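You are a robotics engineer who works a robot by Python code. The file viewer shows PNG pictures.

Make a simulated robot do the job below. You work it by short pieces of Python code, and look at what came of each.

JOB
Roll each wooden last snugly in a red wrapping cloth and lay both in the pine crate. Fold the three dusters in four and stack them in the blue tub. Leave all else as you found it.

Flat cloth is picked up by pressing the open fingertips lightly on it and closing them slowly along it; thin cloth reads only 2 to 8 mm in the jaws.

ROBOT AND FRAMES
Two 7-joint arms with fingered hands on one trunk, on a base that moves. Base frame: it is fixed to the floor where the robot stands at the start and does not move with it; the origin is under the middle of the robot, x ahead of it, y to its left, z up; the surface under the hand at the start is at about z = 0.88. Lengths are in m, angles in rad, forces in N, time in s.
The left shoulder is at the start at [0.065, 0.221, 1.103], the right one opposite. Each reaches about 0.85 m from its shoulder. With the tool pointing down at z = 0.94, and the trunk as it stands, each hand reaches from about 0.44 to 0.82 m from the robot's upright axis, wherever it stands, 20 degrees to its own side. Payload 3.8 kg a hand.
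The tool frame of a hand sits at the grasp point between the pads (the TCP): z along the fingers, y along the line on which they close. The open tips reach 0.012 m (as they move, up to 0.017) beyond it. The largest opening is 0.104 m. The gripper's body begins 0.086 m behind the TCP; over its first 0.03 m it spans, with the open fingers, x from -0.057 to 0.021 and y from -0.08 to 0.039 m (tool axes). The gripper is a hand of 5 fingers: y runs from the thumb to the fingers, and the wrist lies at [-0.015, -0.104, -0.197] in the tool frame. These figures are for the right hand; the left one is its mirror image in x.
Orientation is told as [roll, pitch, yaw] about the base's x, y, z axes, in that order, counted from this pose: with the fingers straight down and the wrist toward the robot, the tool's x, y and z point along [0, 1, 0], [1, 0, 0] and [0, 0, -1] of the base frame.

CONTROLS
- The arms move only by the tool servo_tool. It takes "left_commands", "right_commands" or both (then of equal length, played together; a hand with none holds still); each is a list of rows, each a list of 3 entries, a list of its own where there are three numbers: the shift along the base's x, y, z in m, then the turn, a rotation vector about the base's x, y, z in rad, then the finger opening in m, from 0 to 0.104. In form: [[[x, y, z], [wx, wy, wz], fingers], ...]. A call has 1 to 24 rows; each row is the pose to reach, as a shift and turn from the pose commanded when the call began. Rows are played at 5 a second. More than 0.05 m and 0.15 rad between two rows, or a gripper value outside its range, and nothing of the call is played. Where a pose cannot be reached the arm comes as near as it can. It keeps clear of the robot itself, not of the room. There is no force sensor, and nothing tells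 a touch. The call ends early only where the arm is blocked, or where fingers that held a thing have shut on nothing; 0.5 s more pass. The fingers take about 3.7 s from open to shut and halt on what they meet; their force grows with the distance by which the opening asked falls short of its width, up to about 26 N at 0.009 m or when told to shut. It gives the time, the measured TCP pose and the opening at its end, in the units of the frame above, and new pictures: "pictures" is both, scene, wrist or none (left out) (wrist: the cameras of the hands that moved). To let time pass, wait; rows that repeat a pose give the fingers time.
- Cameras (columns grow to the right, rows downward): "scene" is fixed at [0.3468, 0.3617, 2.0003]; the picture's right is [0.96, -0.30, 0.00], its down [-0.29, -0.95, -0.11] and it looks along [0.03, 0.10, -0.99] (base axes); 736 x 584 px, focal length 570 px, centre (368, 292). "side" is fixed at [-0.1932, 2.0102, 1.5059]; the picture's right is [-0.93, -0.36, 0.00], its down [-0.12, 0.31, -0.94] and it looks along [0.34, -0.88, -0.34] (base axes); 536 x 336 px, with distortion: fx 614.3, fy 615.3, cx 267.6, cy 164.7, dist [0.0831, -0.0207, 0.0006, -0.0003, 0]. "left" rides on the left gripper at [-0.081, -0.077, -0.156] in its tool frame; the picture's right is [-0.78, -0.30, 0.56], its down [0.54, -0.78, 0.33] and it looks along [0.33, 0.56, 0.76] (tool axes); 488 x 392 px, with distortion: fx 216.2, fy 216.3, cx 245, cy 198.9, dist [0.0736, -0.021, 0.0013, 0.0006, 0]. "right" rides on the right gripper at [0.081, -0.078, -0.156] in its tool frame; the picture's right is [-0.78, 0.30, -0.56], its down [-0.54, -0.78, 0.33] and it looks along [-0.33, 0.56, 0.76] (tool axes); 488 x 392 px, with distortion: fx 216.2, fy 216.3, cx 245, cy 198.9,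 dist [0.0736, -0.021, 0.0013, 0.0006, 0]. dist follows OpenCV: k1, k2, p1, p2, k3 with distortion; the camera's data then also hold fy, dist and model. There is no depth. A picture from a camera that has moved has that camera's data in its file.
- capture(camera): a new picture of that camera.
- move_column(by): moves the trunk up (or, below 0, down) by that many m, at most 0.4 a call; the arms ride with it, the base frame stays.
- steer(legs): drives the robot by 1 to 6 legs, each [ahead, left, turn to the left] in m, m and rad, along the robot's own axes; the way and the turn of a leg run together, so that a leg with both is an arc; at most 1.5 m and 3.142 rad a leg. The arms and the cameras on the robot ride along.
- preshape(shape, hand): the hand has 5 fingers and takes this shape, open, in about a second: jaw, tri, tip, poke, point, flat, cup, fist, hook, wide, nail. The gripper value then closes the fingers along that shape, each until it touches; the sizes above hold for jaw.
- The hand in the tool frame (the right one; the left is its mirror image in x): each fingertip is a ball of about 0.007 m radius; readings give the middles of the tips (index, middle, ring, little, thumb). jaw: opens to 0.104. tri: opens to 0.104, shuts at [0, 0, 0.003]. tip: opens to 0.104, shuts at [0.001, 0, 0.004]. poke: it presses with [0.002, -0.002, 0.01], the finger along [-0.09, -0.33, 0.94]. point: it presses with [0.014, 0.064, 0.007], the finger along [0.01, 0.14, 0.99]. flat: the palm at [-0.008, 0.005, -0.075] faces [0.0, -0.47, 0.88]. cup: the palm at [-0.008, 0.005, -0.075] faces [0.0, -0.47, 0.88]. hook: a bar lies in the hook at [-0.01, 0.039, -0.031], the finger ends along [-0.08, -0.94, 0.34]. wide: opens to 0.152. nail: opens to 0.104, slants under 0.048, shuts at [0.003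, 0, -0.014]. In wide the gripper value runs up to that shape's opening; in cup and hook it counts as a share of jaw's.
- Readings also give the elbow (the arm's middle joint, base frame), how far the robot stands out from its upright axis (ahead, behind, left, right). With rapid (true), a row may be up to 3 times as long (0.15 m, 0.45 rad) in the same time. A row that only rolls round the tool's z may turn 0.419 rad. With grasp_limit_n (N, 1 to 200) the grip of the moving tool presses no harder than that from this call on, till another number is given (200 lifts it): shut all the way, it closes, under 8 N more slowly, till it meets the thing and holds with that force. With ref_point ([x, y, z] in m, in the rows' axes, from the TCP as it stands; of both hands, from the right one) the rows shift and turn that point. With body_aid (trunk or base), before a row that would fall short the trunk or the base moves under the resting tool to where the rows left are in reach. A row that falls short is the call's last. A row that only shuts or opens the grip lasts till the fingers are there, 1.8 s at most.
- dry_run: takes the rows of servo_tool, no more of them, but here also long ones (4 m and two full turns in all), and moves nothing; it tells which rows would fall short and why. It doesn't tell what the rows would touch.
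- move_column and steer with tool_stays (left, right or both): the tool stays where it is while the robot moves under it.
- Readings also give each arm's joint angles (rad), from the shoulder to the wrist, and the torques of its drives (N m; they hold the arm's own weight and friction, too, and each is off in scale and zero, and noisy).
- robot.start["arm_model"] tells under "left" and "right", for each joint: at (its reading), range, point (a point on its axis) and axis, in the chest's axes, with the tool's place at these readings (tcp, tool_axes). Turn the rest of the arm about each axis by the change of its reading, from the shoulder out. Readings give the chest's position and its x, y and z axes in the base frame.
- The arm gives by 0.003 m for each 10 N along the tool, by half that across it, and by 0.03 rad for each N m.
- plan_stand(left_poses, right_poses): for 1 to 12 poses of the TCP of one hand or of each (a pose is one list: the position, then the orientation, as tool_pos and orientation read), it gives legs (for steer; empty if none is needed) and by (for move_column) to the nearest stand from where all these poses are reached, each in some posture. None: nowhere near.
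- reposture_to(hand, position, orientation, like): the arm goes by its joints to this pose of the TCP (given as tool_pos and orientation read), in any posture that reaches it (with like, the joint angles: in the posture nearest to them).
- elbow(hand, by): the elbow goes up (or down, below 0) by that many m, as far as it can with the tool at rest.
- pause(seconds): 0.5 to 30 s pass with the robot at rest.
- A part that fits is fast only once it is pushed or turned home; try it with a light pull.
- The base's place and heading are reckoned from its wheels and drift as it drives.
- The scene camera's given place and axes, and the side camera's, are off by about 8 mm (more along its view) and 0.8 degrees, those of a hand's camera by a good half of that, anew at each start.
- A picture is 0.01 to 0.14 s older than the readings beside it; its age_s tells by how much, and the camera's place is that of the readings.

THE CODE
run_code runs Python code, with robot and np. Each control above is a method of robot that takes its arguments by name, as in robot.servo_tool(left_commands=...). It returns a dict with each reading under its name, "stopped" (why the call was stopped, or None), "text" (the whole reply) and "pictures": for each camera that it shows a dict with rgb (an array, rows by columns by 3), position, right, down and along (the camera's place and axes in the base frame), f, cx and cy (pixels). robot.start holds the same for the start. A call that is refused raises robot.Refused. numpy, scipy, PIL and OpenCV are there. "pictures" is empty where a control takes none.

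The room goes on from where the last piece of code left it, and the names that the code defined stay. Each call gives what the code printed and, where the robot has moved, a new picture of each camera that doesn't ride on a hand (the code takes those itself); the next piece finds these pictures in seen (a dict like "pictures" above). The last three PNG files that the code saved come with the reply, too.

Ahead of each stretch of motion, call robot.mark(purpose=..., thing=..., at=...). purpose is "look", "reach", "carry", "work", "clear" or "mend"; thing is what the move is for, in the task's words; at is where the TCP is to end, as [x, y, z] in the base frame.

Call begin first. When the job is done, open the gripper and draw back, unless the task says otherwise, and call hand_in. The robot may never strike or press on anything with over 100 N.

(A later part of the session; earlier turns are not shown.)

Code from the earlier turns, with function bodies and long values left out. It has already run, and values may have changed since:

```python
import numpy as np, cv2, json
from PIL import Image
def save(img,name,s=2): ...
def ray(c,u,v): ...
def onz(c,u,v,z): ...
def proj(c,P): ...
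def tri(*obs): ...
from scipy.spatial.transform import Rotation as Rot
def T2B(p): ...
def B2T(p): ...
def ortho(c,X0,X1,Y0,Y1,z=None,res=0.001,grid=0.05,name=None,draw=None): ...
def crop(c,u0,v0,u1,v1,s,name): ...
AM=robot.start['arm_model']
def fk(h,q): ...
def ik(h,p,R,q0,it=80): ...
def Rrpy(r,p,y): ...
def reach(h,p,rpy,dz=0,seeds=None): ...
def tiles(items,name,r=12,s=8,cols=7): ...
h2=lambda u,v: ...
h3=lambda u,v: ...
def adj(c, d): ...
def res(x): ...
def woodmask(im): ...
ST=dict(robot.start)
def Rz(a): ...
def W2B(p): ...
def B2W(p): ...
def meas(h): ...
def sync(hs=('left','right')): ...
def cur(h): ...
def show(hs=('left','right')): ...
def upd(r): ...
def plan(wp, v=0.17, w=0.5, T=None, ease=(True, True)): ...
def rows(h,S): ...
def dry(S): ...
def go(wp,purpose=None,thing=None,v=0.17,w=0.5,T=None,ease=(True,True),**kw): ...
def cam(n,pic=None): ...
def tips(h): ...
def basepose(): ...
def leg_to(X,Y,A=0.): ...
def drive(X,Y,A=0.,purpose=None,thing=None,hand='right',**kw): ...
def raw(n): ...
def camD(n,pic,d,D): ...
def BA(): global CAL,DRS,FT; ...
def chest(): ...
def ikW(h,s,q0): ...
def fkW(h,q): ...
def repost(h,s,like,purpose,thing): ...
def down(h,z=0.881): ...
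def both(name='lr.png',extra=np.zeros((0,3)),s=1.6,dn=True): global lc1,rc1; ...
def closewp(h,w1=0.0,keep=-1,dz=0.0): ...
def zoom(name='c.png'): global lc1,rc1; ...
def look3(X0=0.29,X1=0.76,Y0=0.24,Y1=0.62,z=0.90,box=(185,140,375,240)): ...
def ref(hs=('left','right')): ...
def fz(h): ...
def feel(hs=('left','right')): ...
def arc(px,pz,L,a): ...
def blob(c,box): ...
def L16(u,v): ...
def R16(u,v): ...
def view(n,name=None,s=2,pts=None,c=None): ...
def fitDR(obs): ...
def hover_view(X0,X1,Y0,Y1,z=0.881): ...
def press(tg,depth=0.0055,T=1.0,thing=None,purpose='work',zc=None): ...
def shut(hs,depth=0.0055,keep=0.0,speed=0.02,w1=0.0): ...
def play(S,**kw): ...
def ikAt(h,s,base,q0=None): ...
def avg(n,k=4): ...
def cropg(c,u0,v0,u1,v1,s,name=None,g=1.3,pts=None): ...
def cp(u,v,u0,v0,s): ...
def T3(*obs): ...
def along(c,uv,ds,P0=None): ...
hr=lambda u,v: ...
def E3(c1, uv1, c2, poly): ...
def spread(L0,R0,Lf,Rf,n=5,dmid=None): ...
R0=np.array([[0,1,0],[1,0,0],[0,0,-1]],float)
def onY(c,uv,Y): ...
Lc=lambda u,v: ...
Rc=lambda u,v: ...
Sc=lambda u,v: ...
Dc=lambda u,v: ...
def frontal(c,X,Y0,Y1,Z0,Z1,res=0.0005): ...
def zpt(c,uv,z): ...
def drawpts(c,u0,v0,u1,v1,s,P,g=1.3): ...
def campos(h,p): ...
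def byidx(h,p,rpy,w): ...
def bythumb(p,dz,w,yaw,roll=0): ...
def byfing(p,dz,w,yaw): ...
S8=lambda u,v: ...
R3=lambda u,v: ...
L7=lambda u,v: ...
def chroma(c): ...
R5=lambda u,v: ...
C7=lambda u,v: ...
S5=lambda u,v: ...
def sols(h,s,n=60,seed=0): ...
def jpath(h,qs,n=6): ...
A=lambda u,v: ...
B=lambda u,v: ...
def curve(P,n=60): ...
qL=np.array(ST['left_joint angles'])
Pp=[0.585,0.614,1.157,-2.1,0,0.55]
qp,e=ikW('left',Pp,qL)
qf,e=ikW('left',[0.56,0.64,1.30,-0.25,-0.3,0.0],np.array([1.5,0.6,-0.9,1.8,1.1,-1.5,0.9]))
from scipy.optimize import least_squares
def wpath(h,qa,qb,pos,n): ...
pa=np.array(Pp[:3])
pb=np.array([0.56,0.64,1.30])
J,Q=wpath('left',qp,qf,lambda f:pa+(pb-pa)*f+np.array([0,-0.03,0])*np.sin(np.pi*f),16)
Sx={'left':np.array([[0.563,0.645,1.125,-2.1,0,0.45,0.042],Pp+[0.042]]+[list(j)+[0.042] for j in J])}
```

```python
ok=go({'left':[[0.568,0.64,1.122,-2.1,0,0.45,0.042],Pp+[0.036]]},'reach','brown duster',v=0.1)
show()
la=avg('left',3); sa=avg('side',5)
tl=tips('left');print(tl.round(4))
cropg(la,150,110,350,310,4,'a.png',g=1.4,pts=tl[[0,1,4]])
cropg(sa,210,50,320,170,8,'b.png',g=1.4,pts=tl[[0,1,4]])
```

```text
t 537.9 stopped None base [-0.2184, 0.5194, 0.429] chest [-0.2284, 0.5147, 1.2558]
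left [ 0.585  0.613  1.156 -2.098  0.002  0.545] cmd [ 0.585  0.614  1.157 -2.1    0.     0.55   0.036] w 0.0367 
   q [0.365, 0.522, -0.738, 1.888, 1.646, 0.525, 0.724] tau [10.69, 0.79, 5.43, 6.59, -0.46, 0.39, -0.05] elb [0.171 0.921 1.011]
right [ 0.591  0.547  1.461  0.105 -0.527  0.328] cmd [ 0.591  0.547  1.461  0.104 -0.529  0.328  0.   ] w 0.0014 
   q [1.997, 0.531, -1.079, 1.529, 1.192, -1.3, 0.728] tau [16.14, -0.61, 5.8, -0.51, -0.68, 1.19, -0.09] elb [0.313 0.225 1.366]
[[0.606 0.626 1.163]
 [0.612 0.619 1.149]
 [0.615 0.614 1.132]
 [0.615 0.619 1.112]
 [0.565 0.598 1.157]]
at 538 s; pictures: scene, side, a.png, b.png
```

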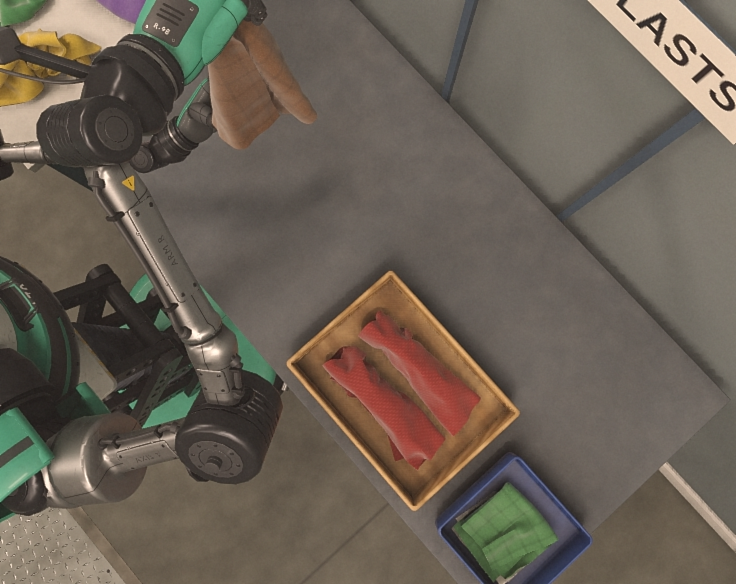

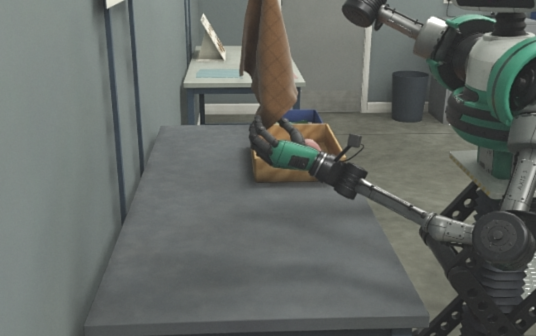

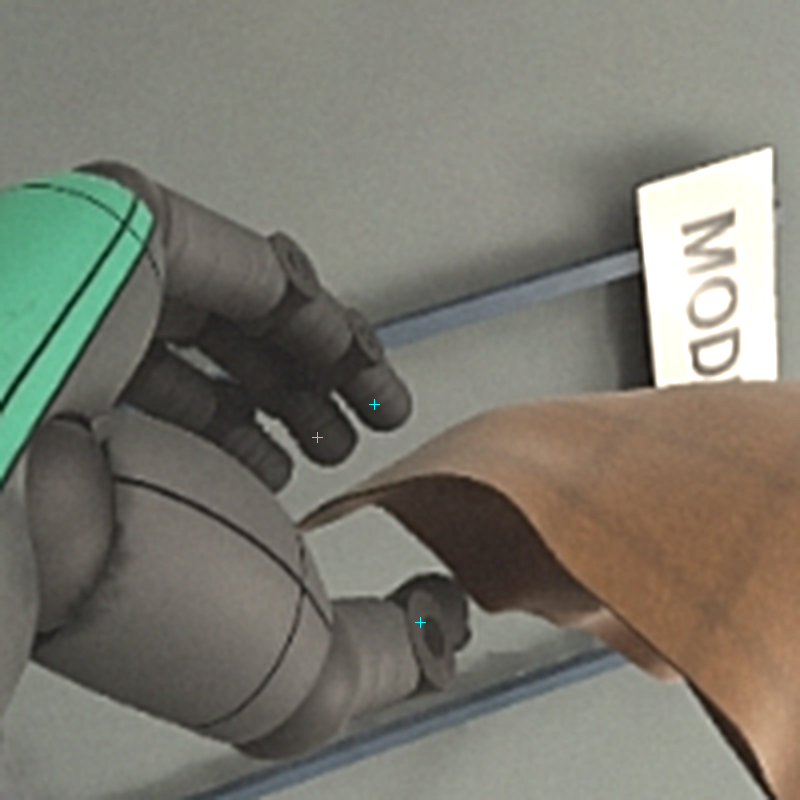

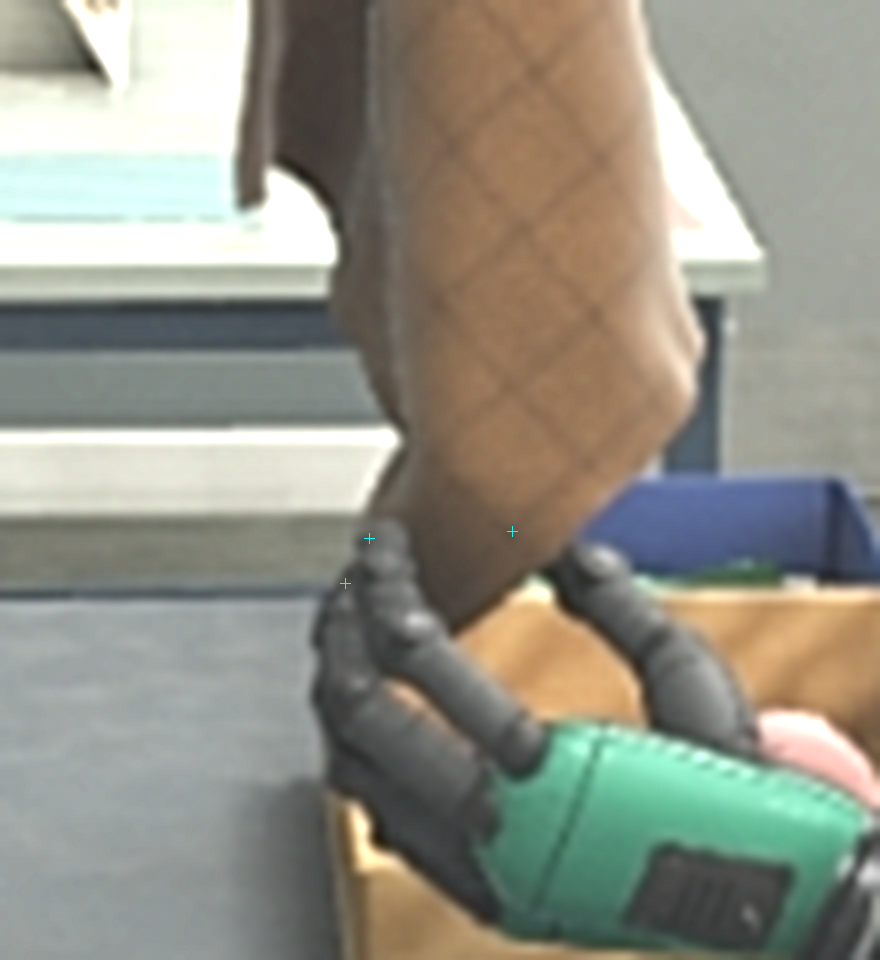

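```python
robot.mark(purpose='reach',thing='brown duster',at=W2B(np.array([0.586,0.615,1.16])).tolist())
ok=go({'left':[[0.586,0.6155,1.160,None,None,None,0.0]]},T=[1.6])
show()
la=avg('left',3); sa=avg('side',5)
tl=tips('left');print(tl.round(4))
cropg(la,150,110,350,310,4,'a.png',g=1.4,pts=tl[[0,1,4]])
cropg(sa,210,50,320,170,8,'b.png',g=1.4,pts=tl[[0,1,4]])
```

```text
t 541.2 stopped None base [-0.2184, 0.5194, 0.429] chest [-0.2285, 0.5148, 1.2558]
left [ 0.586  0.615  1.159 -2.098  0.002  0.545] cmd [ 0.586  0.616  1.16  -2.1    0.     0.55   0.   ] w 0.0041 
   q [0.367, 0.525, -0.731, 1.894, 1.66, 0.518, 0.714] tau [11.63, 0.55, 4.92, 5.89, -0.55, 0.4, 0.04] elb [0.172 0.922 1.012]
right [ 0.591  0.547  1.461  0.105 -0.529  0.328] cmd [ 0.591  0.547  1.461  0.104 -0.529  0.328  0.   ] w 0.0014 
   q [1.998, 0.531, -1.079, 1.529, 1.192, -1.3, 0.728] tau [16.05, -0.11, 5.84, -1.06, -0.68, 1.11, -0.09] elb [0.313 0.225 1.366]
[[0.589 0.618 1.168]
 [0.597 0.613 1.15 ]
 [0.598 0.606 1.135]
 [0.598 0.609 1.115]
 [0.586 0.616 1.158]]
at 544 s; pictures: scene, side, a.png, b.png
```

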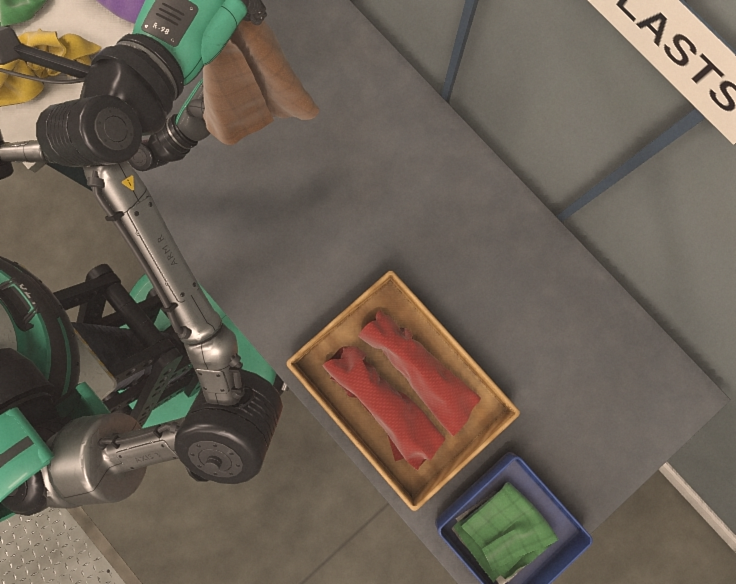

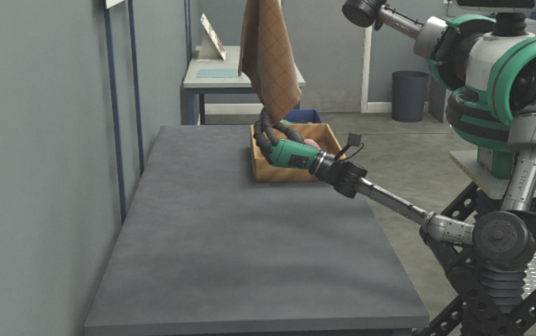

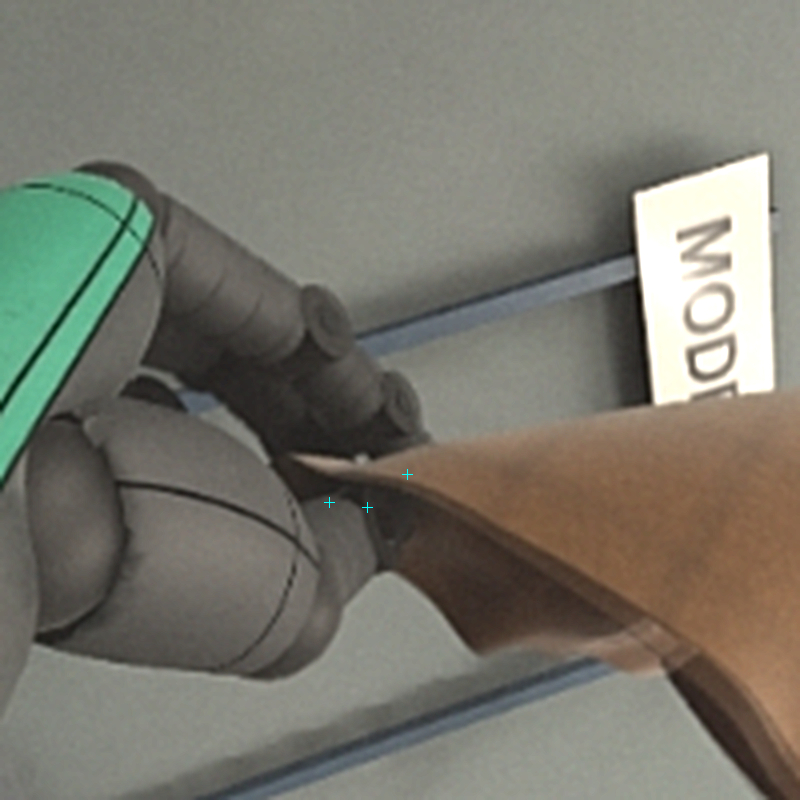

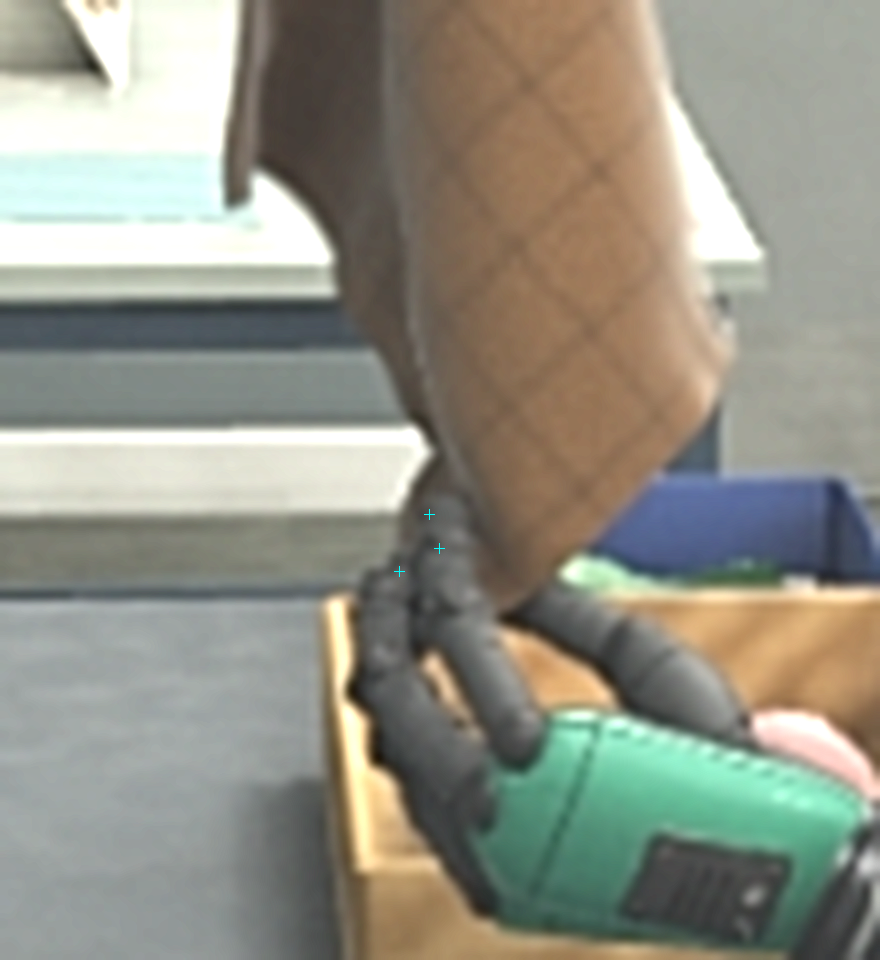

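```python
qL=np.array(ST['left_joint angles']);cL=cur('left');cR=cur('right')
qp,e=ikW('left',cL[:6],qL)
pa=cL[:3].copy();pb=np.array([0.56,0.64,1.30]);N=22
ez=lambda f:0.5*f+0.5*(3*f*f-2*f**3)
def wpath2(h,qa,qb,pos,fs):
    out=[];Q=[]
    for f in fs:
        q0=qa+(qb-qa)*f;p=pos(f)
        r=least_squares(lambda x:np.r_[(fkW(h,np.r_[x,q0[4:]])[0]-p)*100,(x-q0[:4])*0.5],q0[:4])
        q=np.r_[r.x,q0[4:]];pp,Rm,_=fkW(h,q);out.append(list(pp)+list(Rot.from_matrix(Rm@R0.T).as_euler('xyz')));Q.append(q)
    return np.array(out),np.array(Q)
N=24;fs=ez(np.linspace(0,1,N+1)[1:])
J,Q=wpath2('left',qp,qf,lambda f:pa+(pb-pa)*f+np.array([0,-0.015,0])*np.sin(np.pi*f),fs)
v0=cR[:3]-cL[:3];a0=np.arctan2(-v0[1],v0[2]);r0=np.hypot(v0[1],v0[2])
Rp=[]
for f,j in zip(fs,J):
    a=a0+(2.33-a0)*f;r=r0+(0.265-r0)*f-0.04*np.sin(np.pi*f)
    Rp.append([j[0]+v0[0]*(1-f)-0.03*f,j[1]-r*np.sin(a),j[2]+r*np.cos(a),*(cR[3:6]*(1-f)+np.array([1.0,-0.1,-0.4])*f),0.0])
Sx={'left':np.c_[J,np.zeros(N)],'right':np.array(Rp)}
print(np.c_[Sx['left'][:,:6],Sx['right'][:,:6]])
for h,s in Sx.items():
    s2=np.r_[[cur(h)],s];Rr=Rot.from_euler('xyz',s2[:,3:6]);print(h,(Rr[1:]*Rr[:-1].inv()).magnitude().max(),np.linalg.norm(np.diff(s2[:,:3],axis=0),axis=1).max())
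r=dry(Sx)
```

```text
[[ 0.585  0.615  1.163 -2.068 -0.036  0.521  0.589  0.533  1.457  0.125 -0.519  0.311]
 [ 0.585  0.614  1.167 -2.027 -0.078  0.485  0.587  0.517  1.451  0.15  -0.507  0.29 ]
 [ 0.584  0.614  1.172 -1.974 -0.125  0.443  0.585  0.499  1.443  0.179 -0.493  0.267]
 [ 0.583  0.613  1.177 -1.91  -0.176  0.394  0.583  0.481  1.433  0.212 -0.477  0.24 ]
 [ 0.582  0.612  1.182 -1.832 -0.227  0.34   0.581  0.462  1.422  0.248 -0.46   0.211]
 [ 0.581  0.612  1.188 -1.74  -0.276  0.279  0.578  0.444  1.408  0.286 -0.442  0.18 ]
 [ 0.58   0.611  1.195 -1.637 -0.32   0.214  0.576  0.428  1.393  0.327 -0.422  0.147]
 [ 0.578  0.611  1.201 -1.524 -0.356  0.147  0.573  0.413  1.376  0.369 -0.402  0.112]
 [ 0.577  0.611  1.208 -1.406 -0.383  0.082  0.57   0.401  1.358  0.414 -0.381  0.076]
 [ 0.576  0.611  1.215 -1.286 -0.4    0.02   0.567  0.39   1.34   0.459 -0.359  0.039]
 [ 0.574  0.612  1.223 -1.169 -0.408 -0.033  0.563  0.382  1.321  0.505 -0.337  0.002]
 [ 0.573  0.613  1.23  -1.057 -0.408 -0.078  0.56   0.377  1.302  0.552 -0.315 -0.036]
 [ 0.572  0.614  1.237 -0.95  -0.403 -0.111  0.557  0.373  1.282  0.599 -0.292 -0.074]
 [ 0.57   0.616  1.245 -0.85  -0.394 -0.135  0.554  0.372  1.263  0.645 -0.27  -0.112]
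 [ 0.569  0.618  1.252 -0.758 -0.382 -0.148  0.551  0.374  1.244  0.69  -0.248 -0.148]
 [ 0.568  0.621  1.259 -0.672 -0.37  -0.151  0.548  0.377  1.225  0.735 -0.227 -0.184]
 [ 0.566  0.623  1.265 -0.594 -0.357 -0.147  0.545  0.382  1.207  0.777 -0.207 -0.219]
 [ 0.565  0.626  1.272 -0.523 -0.345 -0.135  0.542  0.39   1.19   0.818 -0.187 -0.252]
 [ 0.564  0.629  1.278 -0.46  -0.335 -0.118  0.54   0.398  1.174  0.856 -0.169 -0.283]
 [ 0.563  0.632  1.283 -0.403 -0.325 -0.096  0.537  0.408  1.159  0.892 -0.152 -0.312]
 [ 0.562  0.634  1.288 -0.354 -0.317 -0.072  0.535  0.418  1.146  0.925 -0.136 -0.339]
 [ 0.561  0.636  1.293 -0.312 -0.31  -0.047  0.533  0.429  1.135  0.954 -0.122 -0.363]
 [ 0.561  0.638  1.297 -0.277 -0.304 -0.023  0.531  0.439  1.125  0.979 -0.11  -0.383]
 [ 0.56   0.64   1.3   -0.249 -0.299 -0.     0.53   0.448  1.118  1.    -0.1   -0.4  ]]
left 0.11629774810538232 0.007574414393362565
right 0.05541906949644707 0.022626279444936257
DRY 24 every row is in reach
left fingertips at the last pose, as now bent (base frame): [[0.235, 0.789, 1.3], [0.232, 0.807, 1.297], [0.221, 0.822, 1.294], [0.212, 0.837, 1.302], [0.226, 0.796, 1.3]]
right fingertips at the last pose, as now bent (base frame): [[0.285, 0.616, 1.122], [0.287, 0.607, 1.108], [0.283, 0.593, 1.094], [0.286, 0.576, 1.089], [0.28, 0.608, 1.118]]
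at 544 s; pictures: scene, side
```

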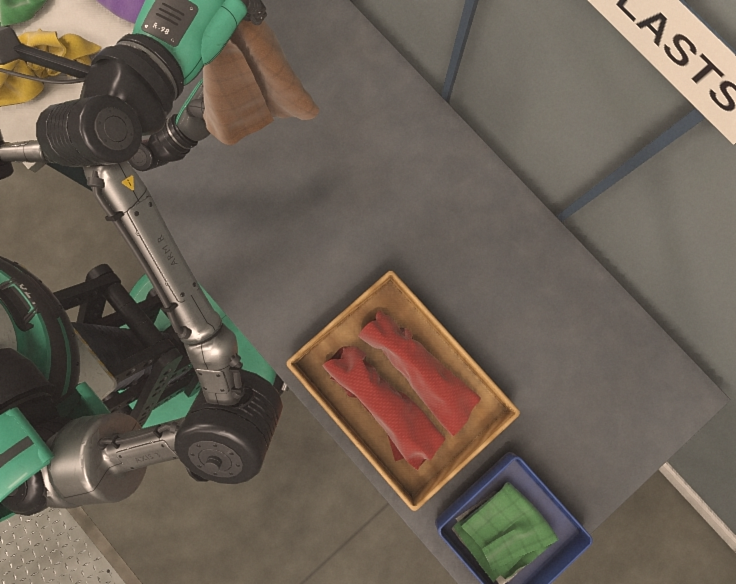

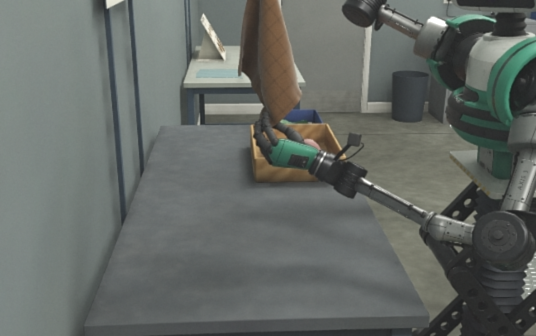

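```python
robot.mark(purpose='work',thing='brown duster',at=W2B(Sx['left'][-1,:3]).tolist())
ok=play(Sx);print(ok)
show()
both('lr.png',dn=False)
```

```text
True
t 549.6 stopped None base [-0.2184, 0.5194, 0.429] chest [-0.2286, 0.5148, 1.2557]
left [ 0.56   0.639  1.3   -0.244 -0.298 -0.   ] cmd [ 0.56   0.64   1.3   -0.249 -0.299 -0.     0.   ] w 0.003 
   q [1.511, 0.627, -0.845, 1.943, 0.92, -1.616, 1.079] tau [14.54, 0.17, 6.85, -0.19, -0.69, 0.69, 0.04] elb [0.318 0.947 1.247]
right [ 0.53   0.447  1.117  0.995 -0.1   -0.394] cmd [ 0.53   0.448  1.118  1.    -0.1   -0.4    0.   ] w 0.0014 
   q [1.056, 1.347, -1.175, 2.36, 0.415, -0.67, 2.204] tau [10.21, 3.03, 6.35, 2.16, -0.7, 0.63, -0.07] elb [0.155 0.072 1.215]
at 551 s; pictures: scene, side, lr.png
```

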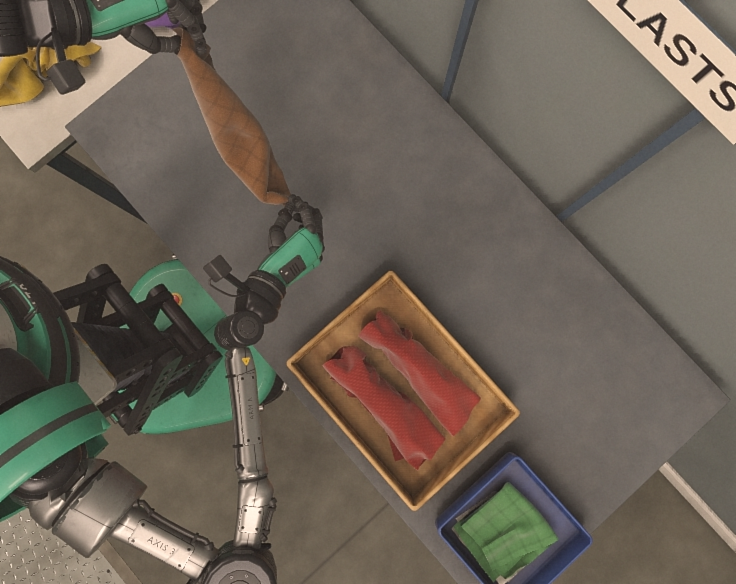

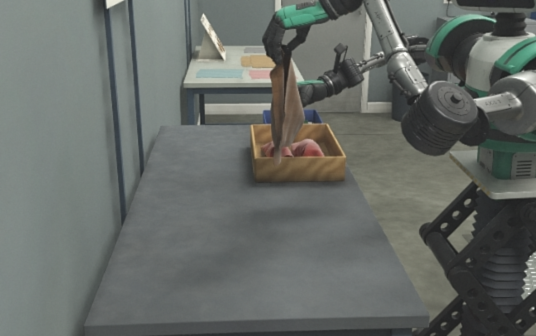

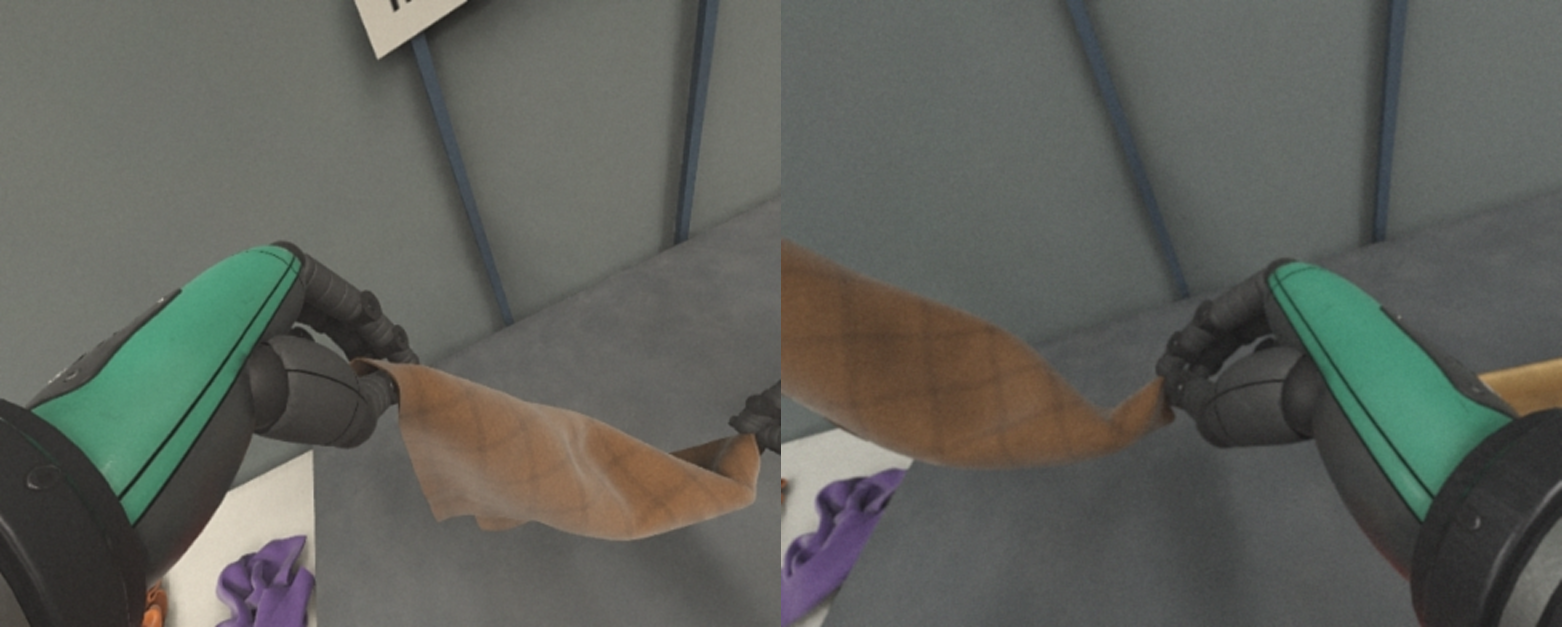

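```python
ok=go({'right':[[0.53,0.45,1.11,1.03,-0.1,-0.45,0.02],[0.525,0.45,1.10,1.08,-0.05,-0.5,0.045]]},'clear','brown duster',T=[0.8,0.8])
upd(robot.pause(seconds=2.0))
show()
both('lr.png',dn=False)
sa=avg('side',4);cropg(sa,220,40,350,220,5,'b.png',g=1.4)
```

```text
t 555.5 stopped None base [-0.2184, 0.5194, 0.429] chest [-0.2285, 0.5147, 1.2557]
left [ 0.56   0.64   1.299 -0.244 -0.297 -0.   ] cmd [ 0.56   0.64   1.3   -0.249 -0.299 -0.     0.   ] w 0.003 
   q [1.51, 0.628, -0.845, 1.946, 0.922, -1.616, 1.079] tau [14.99, 0.07, 6.77, -0.08, -0.77, 0.67, 0.07] elb [0.318 0.947 1.247]
right [ 0.525  0.449  1.1    1.077 -0.051 -0.499] cmd [ 0.525  0.45   1.1    1.08  -0.05  -0.5    0.045] w 0.0435 
   q [0.937, 1.328, -1.161, 2.393, 0.18, -0.74, 2.468] tau [10.42, 4.63, 6.21, 2.85, -0.8, 0.52, -0.15] elb [0.155 0.074 1.202]
at 559 s; pictures: scene, side, lr.png, b.png
```

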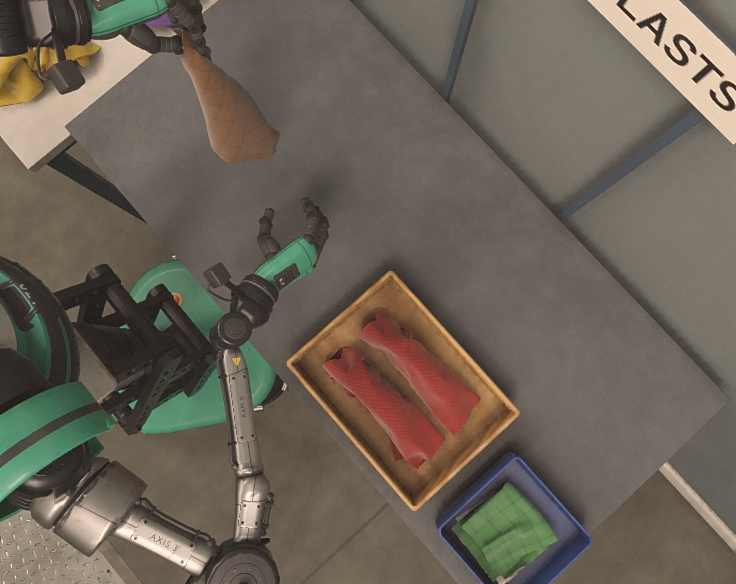

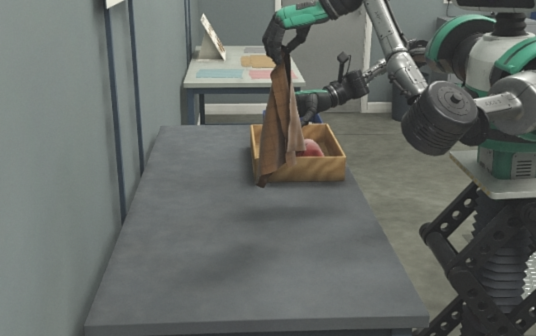

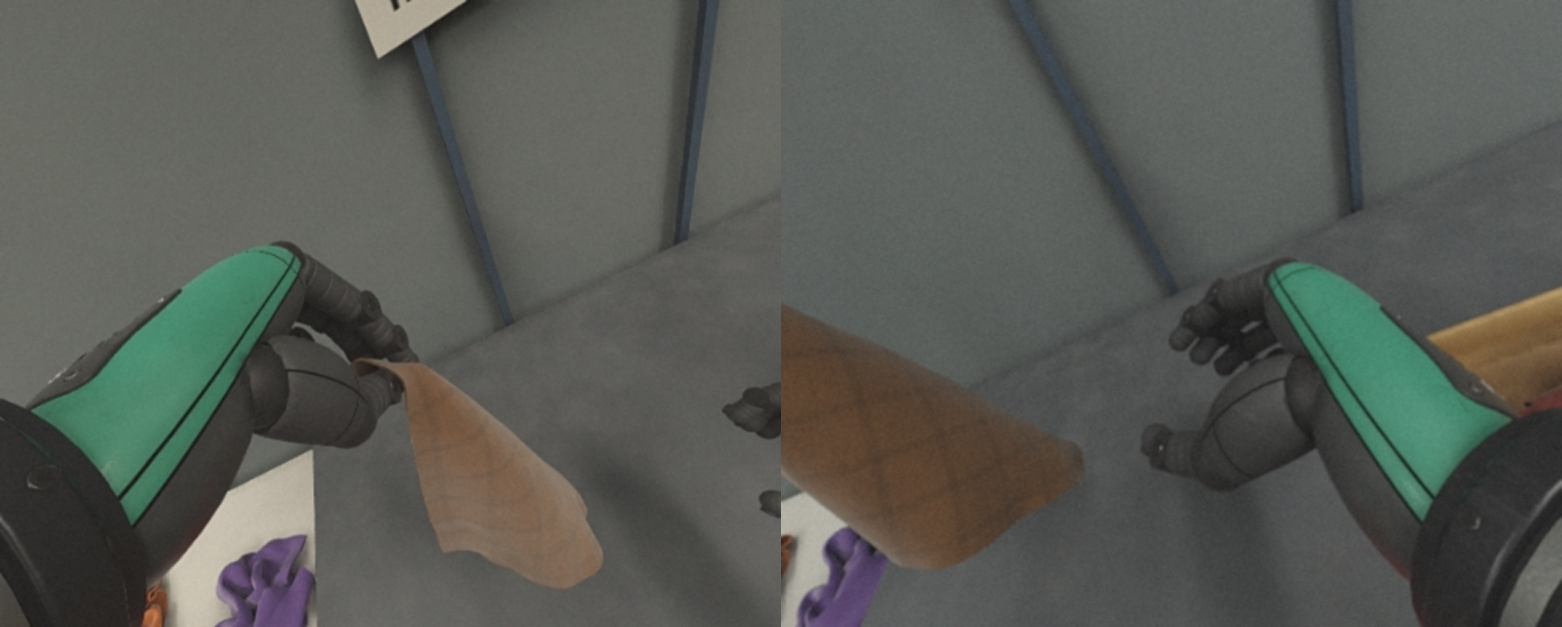

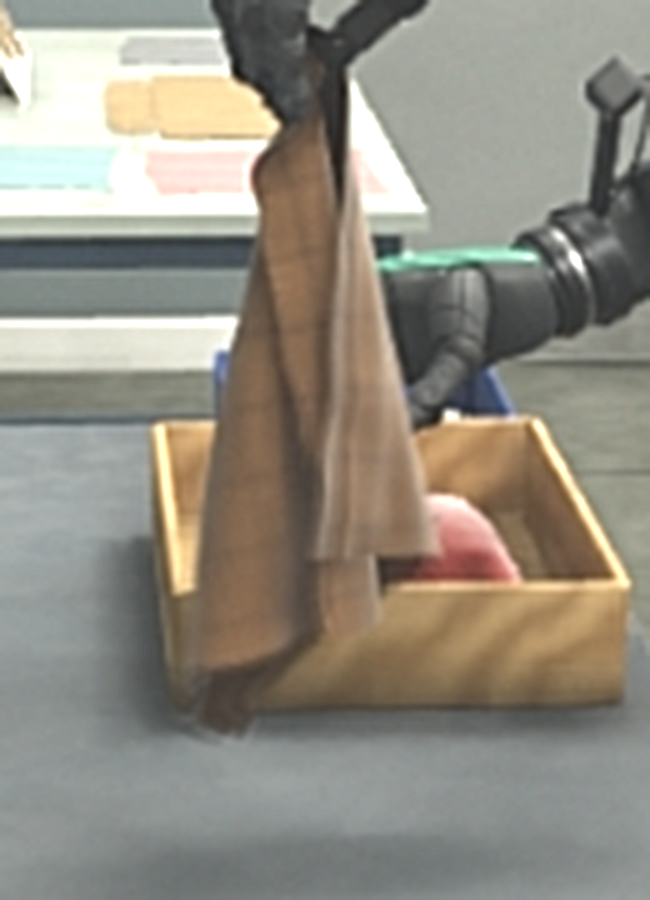

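```python
import time
time.sleep(3)
la=avg('left',3); sa=avg('side',4); sc=avg('scene',3); ra=avg('right',3)
cropg(la,210,210,410,392,5,'a.png',g=1.3)
cropg(sa,240,40,330,200,7,'b.png',g=1.5)
cropg(ra,0,170,260,392,4,'c.png',g=1.5)
```

```text
at 559 s; pictures: a.png, b.png, c.png
```

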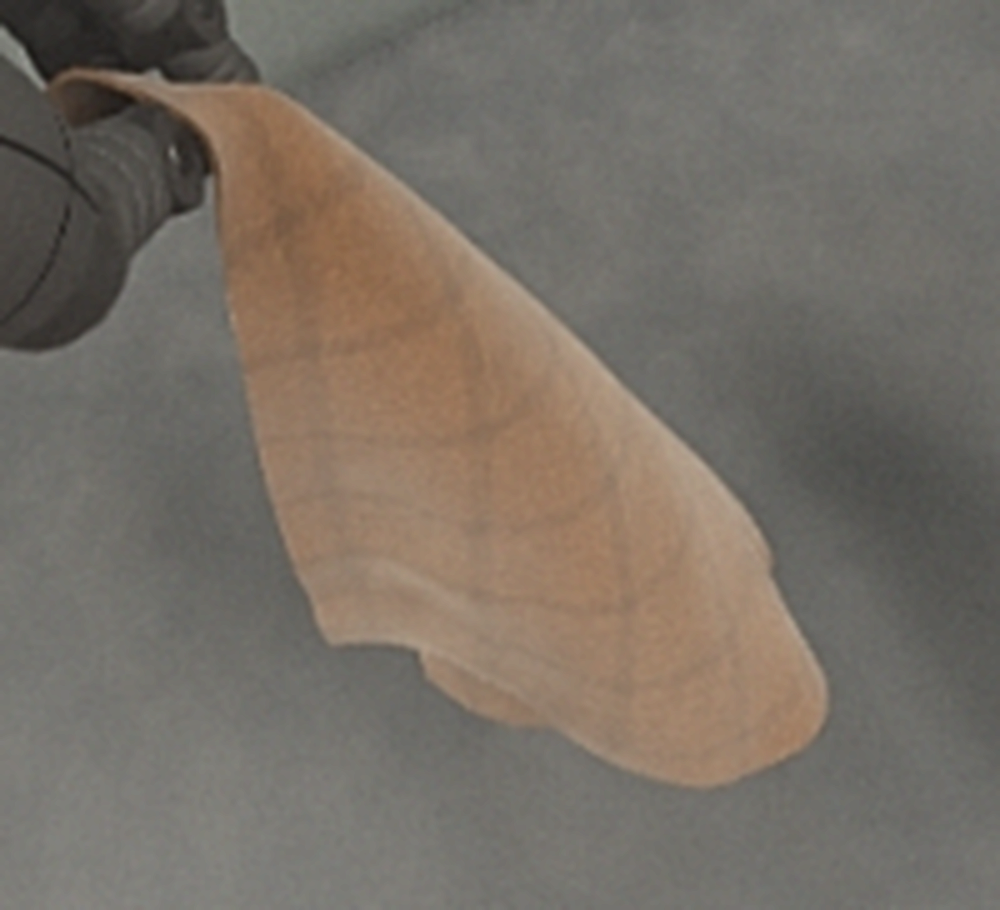

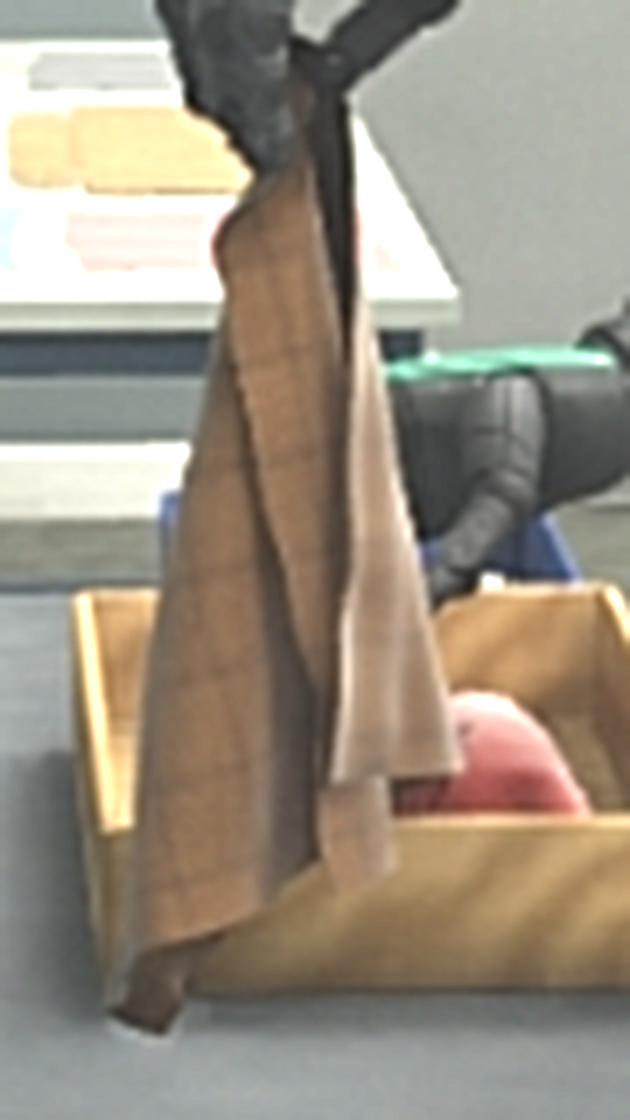

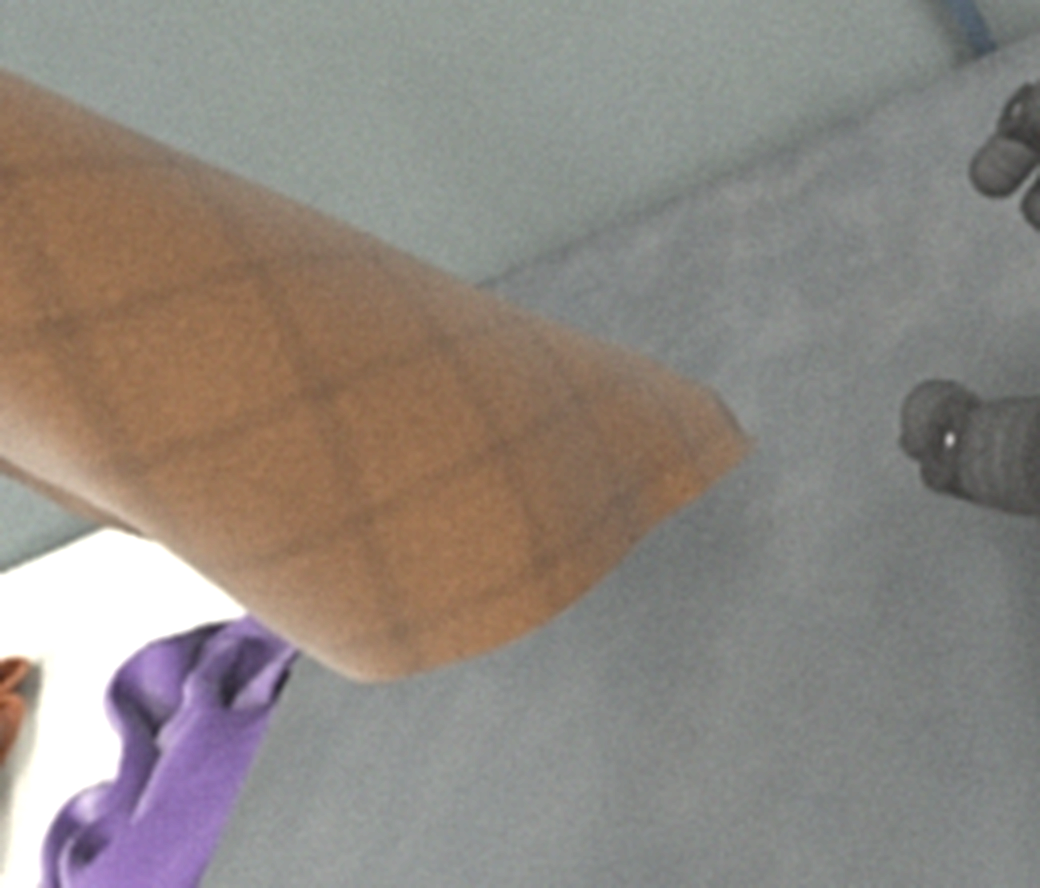

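```python
A=lambda u,v:cp(u,v,210,210,5);B=lambda u,v:cp(u,v,240,40,7)
print('B',T3((la,A(330,643)),(sa,B(333,782))))
bot=curve([(330,643),(385,642),(420,651),(520,695),(555,728),(620,770),(700,786),(780,765),(828,705)],200)
for uv in [(360,778),(390,775),(420,775),(445,774),(460,770)]:
    R_=[T3((la,A(*p)),(sa,B(*uv))) for p in bot];e=np.array([np.max(np.abs(r[1])) for r in R_]);i=np.argmin(e);print('bot',uv,bot[i].round(),R_[i])
print('C?',T3((la,A(425,672)),(sa,B(335,890))),T3((la,A(520,725)),(sa,B(395,872))))
def track(h,q,s0,s1,n=12):
    s0=np.array(s0,float);s1=np.array(s1,float)
    for f in np.linspace(0,1,n+1)[1:]:
        q,e=ikW(h,s0+(s1-s0)*f,q)
    return q,e
qL=np.array(ST['left_joint angles']);qR=np.array(ST['right_joint angles']);cL=cur('left');cR=cur('right')
for P in ([0.56,0.64,1.30],[0.58,0.74,1.30]):
  for rp in ((0,-0.5),(0.4,-0.5),(0.4,-0.9)):
    for yaw in (0.8,1.2,1.6):
        q,e=track('left',qL,cL[:6],P+[*rp,yaw]);print(P,rp,yaw,q,round(e,3))
for P in ([0.52,0.60,1.08],[0.55,0.70,1.08]):
  for roll in (0.8,1.2):
    for yaw in (-1.2,-1.6,-2.0):
        q,e=track('right',qR,cR[:6],P+[roll,0,yaw]);print('R',P,roll,yaw,q,round(e,3))
```

```text
B (array([0.544, 0.687, 1.105]), array([0.002, 0.002]))
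bot (360, 778) [477. 676.] (array([0.531, 0.653, 1.095]), array([0., 0.]))
bot (390, 775) [538. 712.] (array([0.52 , 0.642, 1.092]), array([0., 0.]))
bot (420, 775) [595. 754.] (array([0.51 , 0.633, 1.089]), array([0., 0.]))
bot (445, 774) [700. 786.] (array([0.5  , 0.614, 1.083]), array([0., 0.]))
bot (460, 770) [700. 786.] (array([0.497, 0.614, 1.085]), array([0.002, 0.002]))
C? (array([0.542, 0.672, 1.066]), array([0.002, 0.002])) (array([0.522, 0.652, 1.064]), array([0.003, 0.003]))
[0.56, 0.64, 1.3] (0, -0.5) 0.8 [ 2.316  0.197 -1.841  1.592  1.196 -1.967  1.88 ] 0.0
[0.56, 0.64, 1.3] (0, -0.5) 1.2 [ 2.478 -0.16  -2.234  1.194  1.672 -1.967  1.995] 0.0
[0.56, 0.64, 1.3] (0, -0.5) 1.6 [ 2.531 -0.361 -2.526  1.047  2.059 -1.967  2.12 ] 0.052
[0.56, 0.64, 1.3] (0.4, -0.5) 0.8 [ 2.438 -0.159 -2.197  1.186  1.549 -1.967  1.583] 0.0
[0.56, 0.64, 1.3] (0.4, -0.5) 1.2 [ 2.485 -0.361 -2.526  0.994  1.949 -1.967  1.663] 0.046
[0.56, 0.64, 1.3] (0.4, -0.5) 1.6 [ 2.567 -0.361 -2.526  1.149  2.19  -1.967  2.009] 0.14
[0.56, 0.64, 1.3] (0.4, -0.9) 0.8 [ 2.503 -0.331 -2.394  1.313  1.478 -1.967  1.802] 0.0
[0.56, 0.64, 1.3] (0.4, -0.9) 1.2 [ 2.539 -0.361 -2.526  1.239  1.716 -1.967  1.805] 0.078
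[0.56, 0.64, 1.3] (0.4, -0.9) 1.6 [ 2.649 -0.361 -2.526  1.371  1.982 -1.967  1.999] 0.179
[0.58, 0.74, 1.3] (0, -0.5) 0.8 [ 2.202  0.516 -1.749  1.751  0.966 -1.967  1.723] 0.0
[0.58, 0.74, 1.3] (0, -0.5) 1.2 [ 2.434  0.165 -2.171  1.408  1.427 -1.967  1.97 ] 0.0
[0.58, 0.74, 1.3] (0, -0.5) 1.6 [ 2.469 -0.114 -2.526  1.101  1.845 -1.967  2.047] 0.025
[0.58, 0.74, 1.3] (0.4, -0.5) 0.8 [ 2.392  0.168 -2.131  1.408  1.308 -1.967  1.556] 0.0
[0.58, 0.74, 1.3] (0.4, -0.5) 1.2 [ 2.424 -0.142 -2.526  1.038  1.753 -1.967  1.601] 0.018
[0.58, 0.74, 1.3] (0.4, -0.5) 1.6 [ 2.444 -0.045 -2.526  1.129  1.89  -1.967  1.871] 0.111
[0.58, 0.74, 1.3] (0.4, -0.9) 0.8 [ 2.476 -0.002 -2.369  1.551  1.233 -1.967  1.835] 0.0
[0.58, 0.74, 1.3] (0.4, -0.9) 1.2 [ 2.455 -0.153 -2.526  1.27   1.506 -1.967  1.777] 0.058
[0.58, 0.74, 1.3] (0.4, -0.9) 1.6 [ 2.419 -0.084 -2.526  1.195  1.594 -1.967  1.822] 0.161
R [0.52, 0.6, 1.08] 0.8 -1.2 [ 1.522  0.259 -1.625  1.936  0.573 -1.967  2.962] 0.015
R [0.52, 0.6, 1.08] 0.8 -1.6 [ 0.43  -0.361 -0.799  1.703 -1.101 -1.967  2.113] 0.024
R [0.52, 0.6, 1.08] 0.8 -2.0 [ 0.392 -0.361 -0.735  1.616 -1.208 -1.967  2.353] 0.098
R [0.52, 0.6, 1.08] 1.2 -1.2 [ 0.889  0.247 -1.362  2.013 -0.444 -1.965  2.728] 0.0
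R [0.52, 0.6, 1.08] 1.2 -1.6 [ 0.492 -0.209 -1.018  1.67  -1.129 -1.967  2.492] 0.0
R [0.52, 0.6, 1.08] 1.2 -2.0 [ 0.405 -0.361 -0.849  1.481 -1.405 -1.967  2.603] 0.054
R [0.55, 0.7, 1.08] 0.8 -1.2 [ 1.454 -0.112 -1.565  1.493  0.479 -1.967  2.882] 0.0
R [0.55, 0.7, 1.08] 0.8 -1.6 [ 0.775 -0.361 -0.966  1.318 -0.658 -1.967  2.464] 0.063
R [0.55, 0.7, 1.08] 0.8 -2.0 [ 1.549 -0.361 -1.564  0.767  0.746 -1.967  2.962] 0.124
R [0.55, 0.7, 1.08] 1.2 -1.2 [ 0.958 -0.089 -1.371  1.592 -0.431 -1.896  2.767] 0.0
R [0.55, 0.7, 1.08] 1.2 -1.6 [ 0.751 -0.361 -1.134  1.269 -0.862 -1.967  2.731] 0.026
R [0.55, 0.7, 1.08] 1.2 -2.0 [ 0.642 -0.361 -0.998  1.245 -1.073 -1.967  2.792] 0.113
at 559 s; pictures: none, as the robot has not moved
```

```python
Cc=lambda u,v:cp(u,v,0,170,4)
print('A',T3((ra,Cc(755,442)),(sa,B(165,1035))),T3((ra,Cc(712,390)),(sa,B(110,1015))))
print('bulge',T3((ra,Cc(370,682)),(la,A(720,785))))
uv=proj(sc,T2B(np.array([[0.56,0.6,1.1]])))[0];print(uv)
cropg(sc,140,10,340,210,5,'c.png',g=1.5)
Image.fromarray(frontal(sa,0.56,0.5,0.8,0.9,1.35)).save('b.png') if False else None
```

```text
A (array([0.589, 0.584, 0.984]), array([0.002, 0.002])) (array([0.609, 0.597, 0.997]), array([0.003, 0.003]))
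bulge (array([0.497, 0.61 , 1.086]), array([0.001, 0.001]))
[247.658 126.877]
at 559 s; pictures: c.png
```

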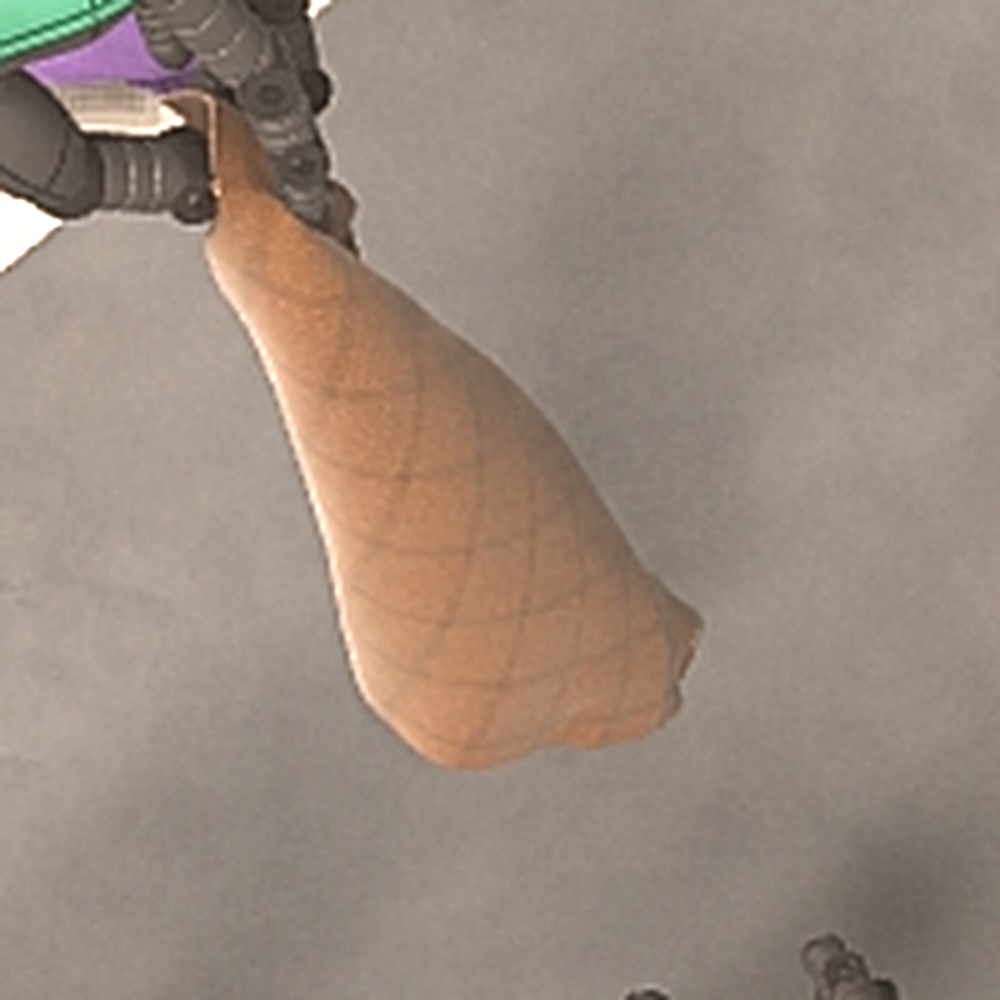

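```python
wp={'left':[[0.65,0.61,1.28,-0.05,-0.42,0.25],[0.725,0.585,1.235,0.1,-0.5,0.42],[0.705,0.592,1.198,0.1,-0.5,0.42],[0.66,0.608,1.165,0.1,-0.5,0.42],[0.605,0.628,1.135,0.1,-0.5,0.42]],
    'right':[[0.525,0.44,1.09,1.04,-0.05,-0.53],[0.527,0.435,1.07,0.98,-0.05,-0.58],[0.528,0.432,1.06,0.94,-0.05,-0.62],[0.53,0.43,1.045,0.9,-0.05,-0.66],[0.53,0.43,1.03,0.85,-0.05,-0.7]]}
S=plan(wp,T=[1.0,1.0,0.8,0.8,1.0])
r=dry(S)
if 'every row' in r['text']:
    robot.mark(purpose='work',thing='brown duster',at=W2B(S['left'][-1,:3]).tolist());print(play(S))
    show();time.sleep(1.5);both('lr.png',dn=False)
    sa=avg('side',4);cropg(sa,190,80,330,260,5,'b.png',g=1.5)
```

```text
DRY 23 every row is in reach
left fingertips at the last pose, as now bent (base frame): [[0.282, 0.802, 1.134], [0.271, 0.816, 1.137], [0.253, 0.823, 1.139], [0.239, 0.827, 1.151], [0.272, 0.803, 1.136]]
right fingertips at the last pose, as now bent (base frame): [[0.315, 0.591, 1.033], [0.312, 0.58, 1.02], [0.31, 0.566, 1.01], [0.307, 0.547, 1.007], [0.257, 0.603, 1.026]]
True
t 564.4 stopped None base [-0.2184, 0.5194, 0.429] chest [-0.2284, 0.5147, 1.2555]
left [ 0.605  0.627  1.135  0.103 -0.505  0.423] cmd [ 0.605  0.628  1.135  0.1   -0.5    0.42   0.   ] w 0.003 
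   q [1.529, 0.339, -1.47, 1.756, 0.344, -1.92, 1.534] tau [17.06, -0.58, 7.52, 0.44, -1.06, -0.2, 0.08] elb [0.353 0.864 1.231]
right [ 0.53   0.43   1.03   0.852 -0.049 -0.696] cmd [ 0.53   0.43   1.03   0.85  -0.05  -0.7    0.045] w 0.0435 
   q [0.895, 1.171, -1.22, 2.349, 0.145, -1.121, 2.395] tau [10.89, 4.47, 5.81, 3.1, -1.01, 0.4, -0.16] elb [0.183 0.092 1.169]
at 566 s; pictures: scene, side, lr.png, b.png
```

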